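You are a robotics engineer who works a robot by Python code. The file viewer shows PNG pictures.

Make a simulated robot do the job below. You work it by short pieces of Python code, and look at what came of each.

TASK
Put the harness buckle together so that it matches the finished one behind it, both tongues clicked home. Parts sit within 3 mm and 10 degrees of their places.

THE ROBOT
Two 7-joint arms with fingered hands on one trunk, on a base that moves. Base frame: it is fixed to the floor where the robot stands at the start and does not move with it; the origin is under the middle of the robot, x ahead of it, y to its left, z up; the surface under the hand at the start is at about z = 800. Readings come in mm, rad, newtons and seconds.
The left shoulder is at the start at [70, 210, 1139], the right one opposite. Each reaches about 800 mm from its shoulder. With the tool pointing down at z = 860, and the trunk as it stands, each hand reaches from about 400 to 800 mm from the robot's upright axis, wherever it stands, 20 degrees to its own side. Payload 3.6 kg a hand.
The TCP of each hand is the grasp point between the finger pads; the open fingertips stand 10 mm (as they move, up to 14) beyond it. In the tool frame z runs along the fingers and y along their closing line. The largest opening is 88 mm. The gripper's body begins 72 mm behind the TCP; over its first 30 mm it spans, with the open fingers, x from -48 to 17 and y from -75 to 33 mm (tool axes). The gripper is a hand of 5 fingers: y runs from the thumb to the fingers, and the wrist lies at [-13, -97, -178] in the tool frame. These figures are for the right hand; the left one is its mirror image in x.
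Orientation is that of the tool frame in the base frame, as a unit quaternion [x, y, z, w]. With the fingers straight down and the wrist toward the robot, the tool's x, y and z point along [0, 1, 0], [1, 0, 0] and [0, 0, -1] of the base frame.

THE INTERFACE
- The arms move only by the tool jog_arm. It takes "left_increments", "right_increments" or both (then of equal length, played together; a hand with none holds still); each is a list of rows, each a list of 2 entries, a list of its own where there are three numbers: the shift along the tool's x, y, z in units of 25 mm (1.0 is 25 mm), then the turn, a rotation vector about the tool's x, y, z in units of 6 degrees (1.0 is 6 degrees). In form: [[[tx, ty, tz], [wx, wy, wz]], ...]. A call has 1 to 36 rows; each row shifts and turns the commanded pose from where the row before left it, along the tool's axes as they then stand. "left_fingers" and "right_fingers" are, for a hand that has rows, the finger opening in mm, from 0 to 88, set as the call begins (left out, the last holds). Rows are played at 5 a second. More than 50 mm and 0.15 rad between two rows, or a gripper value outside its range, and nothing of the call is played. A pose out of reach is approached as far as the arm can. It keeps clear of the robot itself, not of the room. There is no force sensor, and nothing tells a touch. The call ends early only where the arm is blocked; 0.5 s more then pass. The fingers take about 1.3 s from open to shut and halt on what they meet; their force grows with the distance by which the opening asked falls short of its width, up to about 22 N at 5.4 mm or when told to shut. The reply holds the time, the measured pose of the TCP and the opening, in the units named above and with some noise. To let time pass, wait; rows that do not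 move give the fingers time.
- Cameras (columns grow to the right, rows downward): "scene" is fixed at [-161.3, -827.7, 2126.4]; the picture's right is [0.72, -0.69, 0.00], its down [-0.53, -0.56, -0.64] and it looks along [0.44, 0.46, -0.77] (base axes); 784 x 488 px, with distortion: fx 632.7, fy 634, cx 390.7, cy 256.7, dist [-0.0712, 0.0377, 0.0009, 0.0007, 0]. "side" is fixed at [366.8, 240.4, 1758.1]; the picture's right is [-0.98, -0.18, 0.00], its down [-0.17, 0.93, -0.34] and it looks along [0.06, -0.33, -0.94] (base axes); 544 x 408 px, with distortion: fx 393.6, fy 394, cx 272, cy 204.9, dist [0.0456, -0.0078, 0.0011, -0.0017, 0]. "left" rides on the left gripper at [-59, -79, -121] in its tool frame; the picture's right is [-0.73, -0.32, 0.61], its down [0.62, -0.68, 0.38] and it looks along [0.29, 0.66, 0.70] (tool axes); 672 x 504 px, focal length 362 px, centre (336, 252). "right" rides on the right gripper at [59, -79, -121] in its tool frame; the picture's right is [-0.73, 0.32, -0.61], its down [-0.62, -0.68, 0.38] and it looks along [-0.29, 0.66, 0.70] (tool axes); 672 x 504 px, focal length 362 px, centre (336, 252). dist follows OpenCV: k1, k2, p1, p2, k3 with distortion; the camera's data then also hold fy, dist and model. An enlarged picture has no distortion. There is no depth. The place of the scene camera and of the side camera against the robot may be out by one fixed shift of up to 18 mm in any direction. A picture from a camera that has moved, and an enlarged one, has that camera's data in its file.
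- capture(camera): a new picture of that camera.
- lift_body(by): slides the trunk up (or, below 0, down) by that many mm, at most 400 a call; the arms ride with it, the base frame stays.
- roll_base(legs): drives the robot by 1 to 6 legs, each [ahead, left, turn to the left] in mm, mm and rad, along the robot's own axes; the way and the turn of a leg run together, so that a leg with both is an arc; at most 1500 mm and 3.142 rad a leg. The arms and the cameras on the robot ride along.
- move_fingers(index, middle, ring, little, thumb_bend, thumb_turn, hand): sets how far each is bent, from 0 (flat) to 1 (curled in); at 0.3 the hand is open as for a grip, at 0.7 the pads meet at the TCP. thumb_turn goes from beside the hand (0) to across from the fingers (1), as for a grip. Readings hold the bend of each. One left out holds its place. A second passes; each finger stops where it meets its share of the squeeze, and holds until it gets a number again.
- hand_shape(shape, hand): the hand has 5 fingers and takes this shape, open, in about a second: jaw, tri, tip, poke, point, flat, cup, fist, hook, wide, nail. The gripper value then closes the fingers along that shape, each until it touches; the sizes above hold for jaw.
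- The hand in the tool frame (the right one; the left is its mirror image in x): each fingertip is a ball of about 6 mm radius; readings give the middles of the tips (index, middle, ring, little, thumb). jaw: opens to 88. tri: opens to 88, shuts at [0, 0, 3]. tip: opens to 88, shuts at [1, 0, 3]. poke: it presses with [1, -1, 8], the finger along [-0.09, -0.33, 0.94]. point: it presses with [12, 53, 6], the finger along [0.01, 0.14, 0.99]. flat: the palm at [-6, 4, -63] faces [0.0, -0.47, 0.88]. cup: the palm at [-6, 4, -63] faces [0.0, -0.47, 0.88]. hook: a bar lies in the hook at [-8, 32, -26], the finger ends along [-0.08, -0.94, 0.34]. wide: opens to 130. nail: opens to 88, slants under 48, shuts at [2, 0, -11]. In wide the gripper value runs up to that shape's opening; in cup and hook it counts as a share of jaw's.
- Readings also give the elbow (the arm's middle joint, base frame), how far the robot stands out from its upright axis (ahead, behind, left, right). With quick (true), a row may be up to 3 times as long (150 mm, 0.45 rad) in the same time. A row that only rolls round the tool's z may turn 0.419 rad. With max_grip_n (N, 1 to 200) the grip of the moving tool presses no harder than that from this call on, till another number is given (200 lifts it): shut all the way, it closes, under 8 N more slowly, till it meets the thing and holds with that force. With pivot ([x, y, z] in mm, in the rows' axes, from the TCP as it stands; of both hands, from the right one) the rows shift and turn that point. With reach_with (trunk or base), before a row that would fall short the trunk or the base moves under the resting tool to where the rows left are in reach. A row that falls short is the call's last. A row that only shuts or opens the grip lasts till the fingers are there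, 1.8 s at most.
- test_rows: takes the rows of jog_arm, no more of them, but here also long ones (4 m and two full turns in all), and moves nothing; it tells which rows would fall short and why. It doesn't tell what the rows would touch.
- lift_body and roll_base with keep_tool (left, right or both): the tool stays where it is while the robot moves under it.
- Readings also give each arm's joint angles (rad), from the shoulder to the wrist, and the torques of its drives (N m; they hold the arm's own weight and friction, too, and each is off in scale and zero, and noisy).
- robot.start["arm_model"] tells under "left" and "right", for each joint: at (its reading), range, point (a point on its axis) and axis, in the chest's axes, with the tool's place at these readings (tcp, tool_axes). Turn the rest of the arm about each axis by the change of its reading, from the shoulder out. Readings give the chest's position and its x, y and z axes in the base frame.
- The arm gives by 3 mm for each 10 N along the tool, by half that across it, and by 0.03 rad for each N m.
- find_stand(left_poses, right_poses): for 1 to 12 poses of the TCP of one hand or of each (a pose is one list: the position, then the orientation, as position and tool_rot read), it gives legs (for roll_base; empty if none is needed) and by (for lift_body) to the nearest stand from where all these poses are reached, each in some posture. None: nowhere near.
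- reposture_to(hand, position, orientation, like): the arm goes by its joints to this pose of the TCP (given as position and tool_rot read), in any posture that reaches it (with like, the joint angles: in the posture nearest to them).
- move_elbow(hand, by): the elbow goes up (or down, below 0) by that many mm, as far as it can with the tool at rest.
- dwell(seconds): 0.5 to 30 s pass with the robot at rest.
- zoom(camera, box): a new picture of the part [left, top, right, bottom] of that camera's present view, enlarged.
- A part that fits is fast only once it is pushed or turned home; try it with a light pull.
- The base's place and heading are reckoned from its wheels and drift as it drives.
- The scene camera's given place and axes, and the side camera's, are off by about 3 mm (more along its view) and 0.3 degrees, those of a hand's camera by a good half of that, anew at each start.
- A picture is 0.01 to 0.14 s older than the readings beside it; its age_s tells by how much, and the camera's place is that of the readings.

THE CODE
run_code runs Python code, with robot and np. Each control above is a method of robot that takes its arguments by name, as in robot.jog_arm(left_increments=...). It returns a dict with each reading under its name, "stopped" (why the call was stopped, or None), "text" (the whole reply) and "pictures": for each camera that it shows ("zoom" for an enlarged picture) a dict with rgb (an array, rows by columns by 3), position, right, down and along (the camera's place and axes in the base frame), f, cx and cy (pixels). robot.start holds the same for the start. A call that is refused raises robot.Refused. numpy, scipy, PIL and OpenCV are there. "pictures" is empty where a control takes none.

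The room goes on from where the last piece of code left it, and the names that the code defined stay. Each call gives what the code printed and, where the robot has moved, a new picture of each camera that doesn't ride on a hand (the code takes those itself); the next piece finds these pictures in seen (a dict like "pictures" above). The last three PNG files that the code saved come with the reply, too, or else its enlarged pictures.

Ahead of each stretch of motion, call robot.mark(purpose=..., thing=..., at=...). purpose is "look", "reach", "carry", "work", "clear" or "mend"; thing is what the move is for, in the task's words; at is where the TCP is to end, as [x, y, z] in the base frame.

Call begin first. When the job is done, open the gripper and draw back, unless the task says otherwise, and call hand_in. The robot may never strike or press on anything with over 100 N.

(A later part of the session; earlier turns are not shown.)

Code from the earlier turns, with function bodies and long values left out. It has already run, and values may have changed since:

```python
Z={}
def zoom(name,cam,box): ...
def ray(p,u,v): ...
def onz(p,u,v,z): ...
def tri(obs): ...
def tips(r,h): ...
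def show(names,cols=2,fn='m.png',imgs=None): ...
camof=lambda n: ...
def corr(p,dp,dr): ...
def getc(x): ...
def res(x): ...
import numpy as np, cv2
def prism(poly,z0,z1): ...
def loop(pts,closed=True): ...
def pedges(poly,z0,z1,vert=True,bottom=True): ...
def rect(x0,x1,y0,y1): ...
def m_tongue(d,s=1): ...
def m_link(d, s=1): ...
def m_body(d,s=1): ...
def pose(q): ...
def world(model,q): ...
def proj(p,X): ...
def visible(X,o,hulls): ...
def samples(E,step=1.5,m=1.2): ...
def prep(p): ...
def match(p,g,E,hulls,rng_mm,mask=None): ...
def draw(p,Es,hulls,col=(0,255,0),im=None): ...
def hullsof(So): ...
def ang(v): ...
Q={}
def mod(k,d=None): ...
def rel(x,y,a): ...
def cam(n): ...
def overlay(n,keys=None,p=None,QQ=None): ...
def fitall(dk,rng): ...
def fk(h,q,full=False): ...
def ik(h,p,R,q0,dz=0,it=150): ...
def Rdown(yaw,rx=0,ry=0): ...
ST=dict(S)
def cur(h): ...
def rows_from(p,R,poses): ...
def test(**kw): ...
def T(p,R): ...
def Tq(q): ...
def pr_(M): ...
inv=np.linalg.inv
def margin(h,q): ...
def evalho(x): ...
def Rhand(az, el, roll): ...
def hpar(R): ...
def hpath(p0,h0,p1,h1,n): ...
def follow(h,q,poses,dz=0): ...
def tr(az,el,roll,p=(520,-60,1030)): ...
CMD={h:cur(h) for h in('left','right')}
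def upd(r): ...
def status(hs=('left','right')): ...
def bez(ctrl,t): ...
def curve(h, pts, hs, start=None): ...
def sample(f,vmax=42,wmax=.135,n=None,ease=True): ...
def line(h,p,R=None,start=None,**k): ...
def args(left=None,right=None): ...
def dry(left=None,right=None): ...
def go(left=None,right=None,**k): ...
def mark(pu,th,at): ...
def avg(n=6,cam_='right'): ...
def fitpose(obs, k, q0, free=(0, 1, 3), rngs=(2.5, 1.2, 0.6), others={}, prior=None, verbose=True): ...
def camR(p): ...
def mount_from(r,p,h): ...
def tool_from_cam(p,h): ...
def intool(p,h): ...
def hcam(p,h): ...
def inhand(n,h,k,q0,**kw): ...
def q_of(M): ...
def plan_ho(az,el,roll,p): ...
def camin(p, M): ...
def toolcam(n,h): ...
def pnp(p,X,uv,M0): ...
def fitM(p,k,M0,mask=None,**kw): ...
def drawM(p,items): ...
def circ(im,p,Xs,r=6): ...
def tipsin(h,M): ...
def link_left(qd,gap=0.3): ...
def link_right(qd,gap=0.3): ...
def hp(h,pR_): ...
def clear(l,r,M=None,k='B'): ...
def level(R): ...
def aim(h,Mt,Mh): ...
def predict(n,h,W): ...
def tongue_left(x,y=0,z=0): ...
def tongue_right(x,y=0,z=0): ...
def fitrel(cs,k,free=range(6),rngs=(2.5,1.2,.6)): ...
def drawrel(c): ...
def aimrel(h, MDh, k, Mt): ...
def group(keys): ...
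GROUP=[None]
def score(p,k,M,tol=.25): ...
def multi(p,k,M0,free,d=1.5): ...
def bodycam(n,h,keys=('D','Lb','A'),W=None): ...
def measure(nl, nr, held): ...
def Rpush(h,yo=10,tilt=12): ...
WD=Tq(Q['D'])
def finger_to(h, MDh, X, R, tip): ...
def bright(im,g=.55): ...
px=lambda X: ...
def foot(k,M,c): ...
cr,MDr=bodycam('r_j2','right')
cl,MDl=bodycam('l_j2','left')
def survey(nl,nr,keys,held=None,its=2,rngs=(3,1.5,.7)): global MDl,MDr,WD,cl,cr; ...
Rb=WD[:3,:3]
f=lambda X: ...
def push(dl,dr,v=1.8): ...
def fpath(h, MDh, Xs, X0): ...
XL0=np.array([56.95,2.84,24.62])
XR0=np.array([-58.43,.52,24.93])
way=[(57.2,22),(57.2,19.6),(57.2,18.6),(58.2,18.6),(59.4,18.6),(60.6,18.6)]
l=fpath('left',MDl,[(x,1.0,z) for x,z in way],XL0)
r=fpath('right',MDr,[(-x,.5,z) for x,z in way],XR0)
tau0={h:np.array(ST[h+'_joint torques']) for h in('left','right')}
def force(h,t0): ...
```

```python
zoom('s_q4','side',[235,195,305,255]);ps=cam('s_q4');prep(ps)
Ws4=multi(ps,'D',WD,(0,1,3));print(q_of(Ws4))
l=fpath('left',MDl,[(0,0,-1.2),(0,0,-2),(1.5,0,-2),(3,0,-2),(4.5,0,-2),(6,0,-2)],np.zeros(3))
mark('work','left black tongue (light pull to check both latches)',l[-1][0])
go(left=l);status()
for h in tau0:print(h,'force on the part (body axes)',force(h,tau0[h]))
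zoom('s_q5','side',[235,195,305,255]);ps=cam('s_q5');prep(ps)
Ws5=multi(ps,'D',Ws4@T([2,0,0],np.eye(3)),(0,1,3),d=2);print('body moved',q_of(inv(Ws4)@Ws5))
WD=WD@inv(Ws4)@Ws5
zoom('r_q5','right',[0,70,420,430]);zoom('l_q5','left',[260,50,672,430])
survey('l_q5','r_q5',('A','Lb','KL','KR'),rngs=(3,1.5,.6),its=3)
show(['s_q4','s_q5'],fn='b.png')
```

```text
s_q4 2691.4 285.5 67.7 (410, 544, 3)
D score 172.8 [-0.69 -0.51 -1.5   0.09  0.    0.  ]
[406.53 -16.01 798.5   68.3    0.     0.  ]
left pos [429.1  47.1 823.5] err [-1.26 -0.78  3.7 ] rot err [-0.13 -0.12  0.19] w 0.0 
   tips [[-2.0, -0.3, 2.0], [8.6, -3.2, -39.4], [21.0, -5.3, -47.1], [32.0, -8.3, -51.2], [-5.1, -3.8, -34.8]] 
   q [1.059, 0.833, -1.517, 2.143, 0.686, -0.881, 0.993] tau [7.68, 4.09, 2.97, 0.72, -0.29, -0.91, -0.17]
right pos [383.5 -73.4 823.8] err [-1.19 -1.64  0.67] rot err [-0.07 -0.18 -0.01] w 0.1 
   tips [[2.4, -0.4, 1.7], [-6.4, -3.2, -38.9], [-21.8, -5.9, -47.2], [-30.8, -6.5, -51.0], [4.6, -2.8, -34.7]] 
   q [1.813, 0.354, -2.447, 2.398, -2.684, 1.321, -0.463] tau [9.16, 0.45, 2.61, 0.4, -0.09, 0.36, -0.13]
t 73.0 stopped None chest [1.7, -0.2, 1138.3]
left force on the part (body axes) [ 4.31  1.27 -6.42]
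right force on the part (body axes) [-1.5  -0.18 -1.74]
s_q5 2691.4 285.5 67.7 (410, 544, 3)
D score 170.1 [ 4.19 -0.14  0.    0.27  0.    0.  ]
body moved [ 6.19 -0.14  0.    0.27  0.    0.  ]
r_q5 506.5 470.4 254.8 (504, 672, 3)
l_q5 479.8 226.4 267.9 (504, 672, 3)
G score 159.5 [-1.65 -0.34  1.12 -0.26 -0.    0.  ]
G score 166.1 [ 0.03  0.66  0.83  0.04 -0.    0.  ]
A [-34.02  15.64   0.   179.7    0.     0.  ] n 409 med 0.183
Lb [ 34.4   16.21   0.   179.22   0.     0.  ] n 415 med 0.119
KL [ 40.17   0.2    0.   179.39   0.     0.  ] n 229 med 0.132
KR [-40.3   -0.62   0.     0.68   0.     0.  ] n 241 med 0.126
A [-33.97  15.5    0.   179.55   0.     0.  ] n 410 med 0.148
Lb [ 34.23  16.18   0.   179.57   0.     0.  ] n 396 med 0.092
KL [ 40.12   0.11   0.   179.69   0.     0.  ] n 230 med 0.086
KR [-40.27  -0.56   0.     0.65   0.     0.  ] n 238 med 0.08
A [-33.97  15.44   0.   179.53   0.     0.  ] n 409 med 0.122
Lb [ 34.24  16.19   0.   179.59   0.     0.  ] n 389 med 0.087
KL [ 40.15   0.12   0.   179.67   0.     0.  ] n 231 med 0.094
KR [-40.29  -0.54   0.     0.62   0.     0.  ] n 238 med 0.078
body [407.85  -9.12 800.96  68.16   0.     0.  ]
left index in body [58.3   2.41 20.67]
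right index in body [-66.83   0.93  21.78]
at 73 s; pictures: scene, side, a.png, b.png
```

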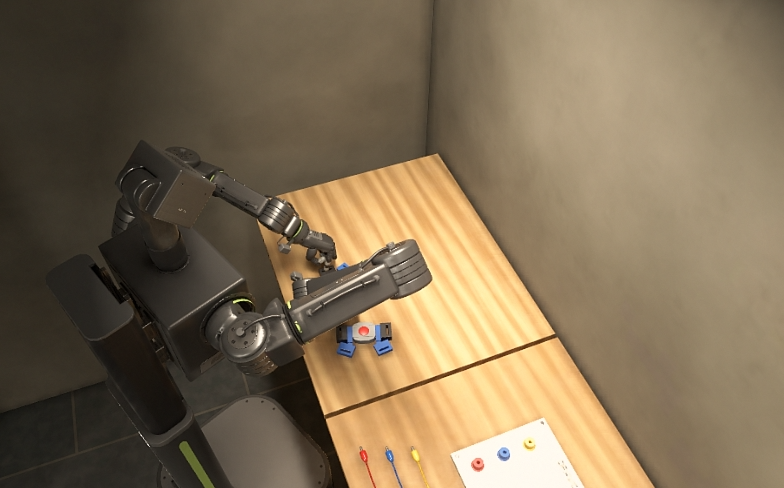

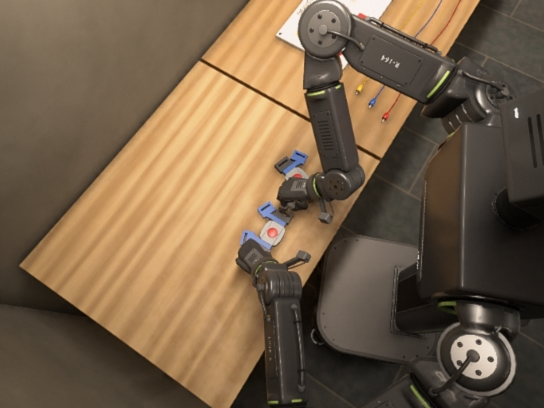

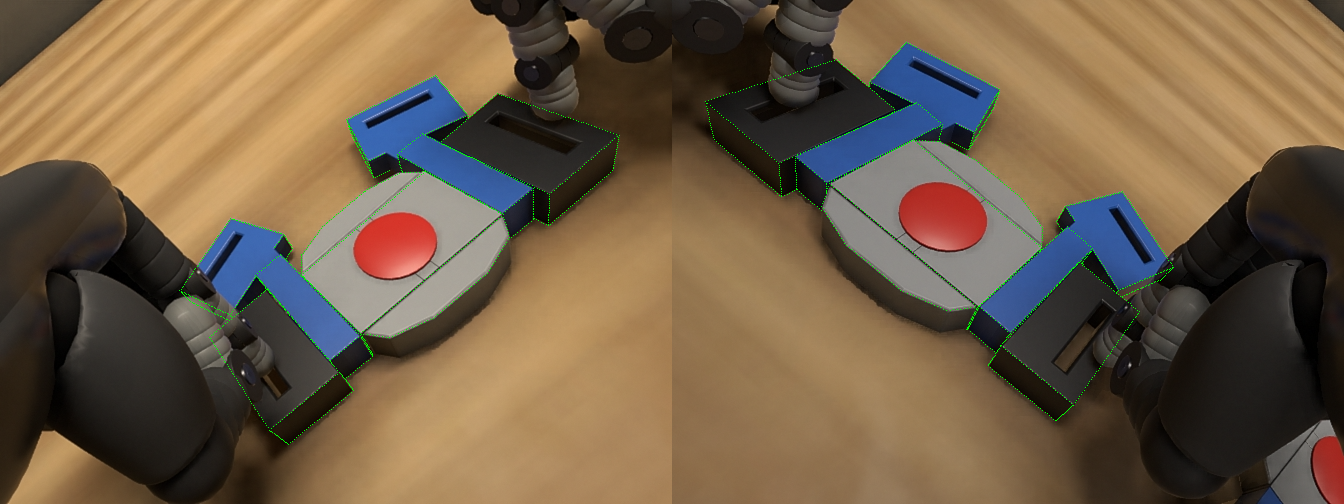

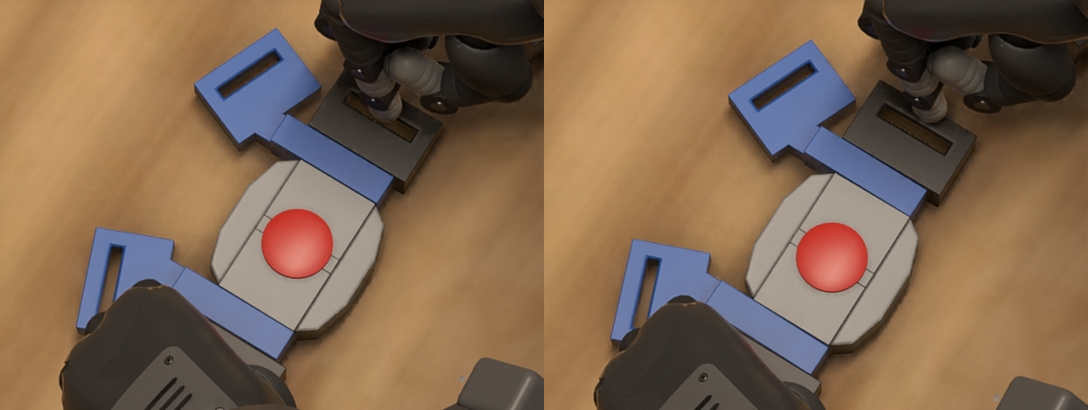

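```python
pl0,Rl0=CMD['left'];pr0,Rr0=CMD['right']
l=[(pl0+[0,0,7],Rl0)]+sample(curve('left',[pl0+[0,0,80],[500,170,960]],[hpar(Rl0),[-25,-53,0]],start=(pl0+[0,0,7],Rl0)),n=7)
r=[(pr0+[0,0,7],Rr0)]+sample(curve('right',[pr0+[10,-5,70],[480,-200,950]],[hpar(Rr0),[10,-53,5]],start=(pr0+[0,0,7],Rr0)),n=7)
print(clear(l,r))
if dry(left=l,right=r):
    mark('clear','harness buckle',r[-1][0])
    go(left=l,right=r)
    upd(robot.hand_shape(shape='jaw',hand='left'));upd(robot.hand_shape(shape='jaw',hand='right'));status()
    zoom('s_f','side',[225,185,320,270]);zoom('c_f','scene',[290,250,410,365]);zoom('s_fr','side',[262,145,342,207])
    ps=cam('s_f');prep(ps);GROUP[0]=group(['D','A','Lb','KL','KR'])
    Wf=multi(ps,'G',WD,(0,1,2,3));cs=camin(ps,Wf)
    for k in('A','Lb','KL','KR'):fitrel([cs],k,(0,1,3),rngs=(2,1,.7))
    print('finished buckle, same frame:')
    for k in('Lr2','Lr1','Kr1','Kr2'):print(k,q_of(inv(Tq(Q['Dr']))@Tq(Q[k]))[[0,1,3]])
    show(None,imgs=[Z['s_f']['rgb'],Z['s_fr']['rgb'],Z['s_ref']['rgb'],Z['c_f']['rgb']],fn='a.png')
```

```text
[ 94.  98. 123. 160. 203. 250. 286. 306.]
dry: 8 every row is in reach
left pos [502.5 169.8 960.5] err [ 2.5 -0.2  0.5] rot err [-0.16 -0.12 -0.16] w 87.7 
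   tips [[-5.4, 49.4, 1.8], [8.8, 49.5, 2.9], [22.7, 49.6, -0.3], [37.2, 47.6, -15.8], [0.5, -51.2, 0.7]] 
   q [1.435, 1.044, -1.415, 2.105, 1.133, -1.117, 0.698] tau [10.67, 1.3, 5.8, 1.4, -0.3, 0.39, 0.05]
right pos [ 478.9 -200.8  949.2] err [-1.1 -0.8 -0.8] rot err [ 0.19 -0.25  0.07] w 79.7 
   tips [[4.7, 47.9, 2.6], [-8.7, 42.1, 3.9], [-22.7, 44.0, 1.5], [-36.0, 39.1, -12.1], [0.2, -47.6, 1.9]] 
   q [2.133, 1.047, -2.264, 2.241, -2.112, 0.922, -1.84] tau [8.64, -2.83, 6.09, -1.13, -0.5, -0.22, -0.01]
t 77.2 stopped None chest [3.3, -0.7, 1140.4]
s_f 1900.9 269.4 96.1 (410, 544, 3)
c_f 2683.2 565.3 28.3 (488, 784, 3)
s_fr 2605.1 73.4 395.8 (410, 544, 3)
G score 565.4 [ 2.5  -0.94  5.32 -1.26  0.    0.  ]
A [-34.01  15.37   0.   179.54   0.     0.  ] n 225 med 0.122
Lb [ 33.56  16.19   0.   180.26   0.     0.  ] n 229 med 0.122
KL [ 40.4   -0.11   0.   180.08   0.     0.  ] n 161 med 0.206
KR [-40.52  -0.26   0.     0.15   0.     0.  ] n 127 med 0.154
finished buckle, same frame:
Lr2 [-34.01  15.87 179.7 ]
Lr1 [  34.08   15.75 -179.86]
Kr1 [ 40.59  -0.12 179.72]
Kr2 [-40.65   0.17  -0.02]
at 77 s; pictures: scene, side, a.png
```

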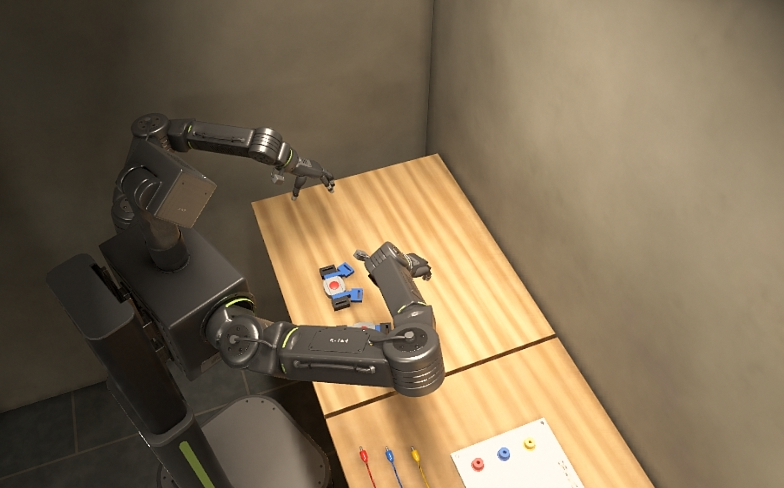

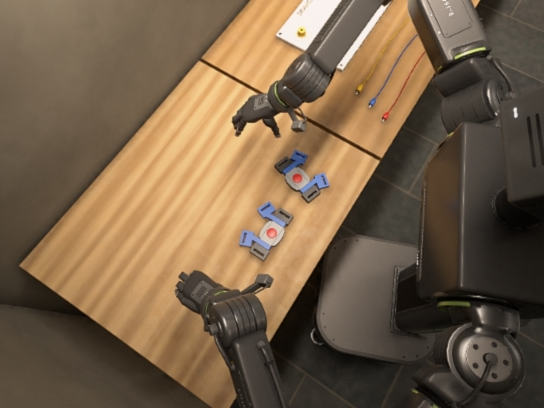

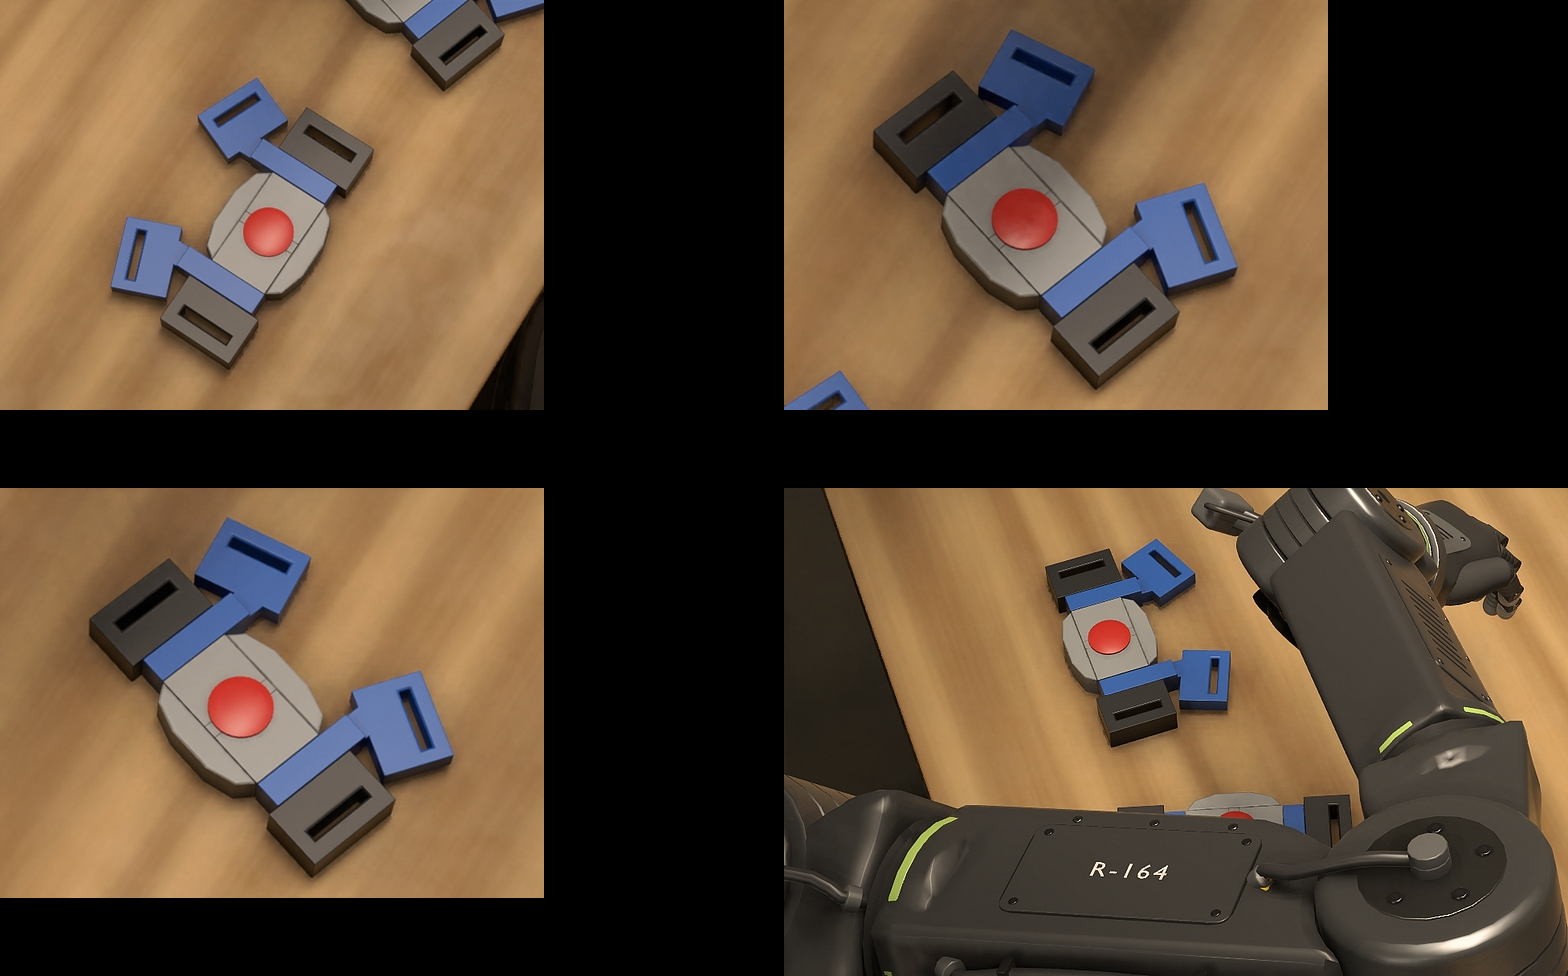

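Request:
hand_in()

```text
Handed in.
```

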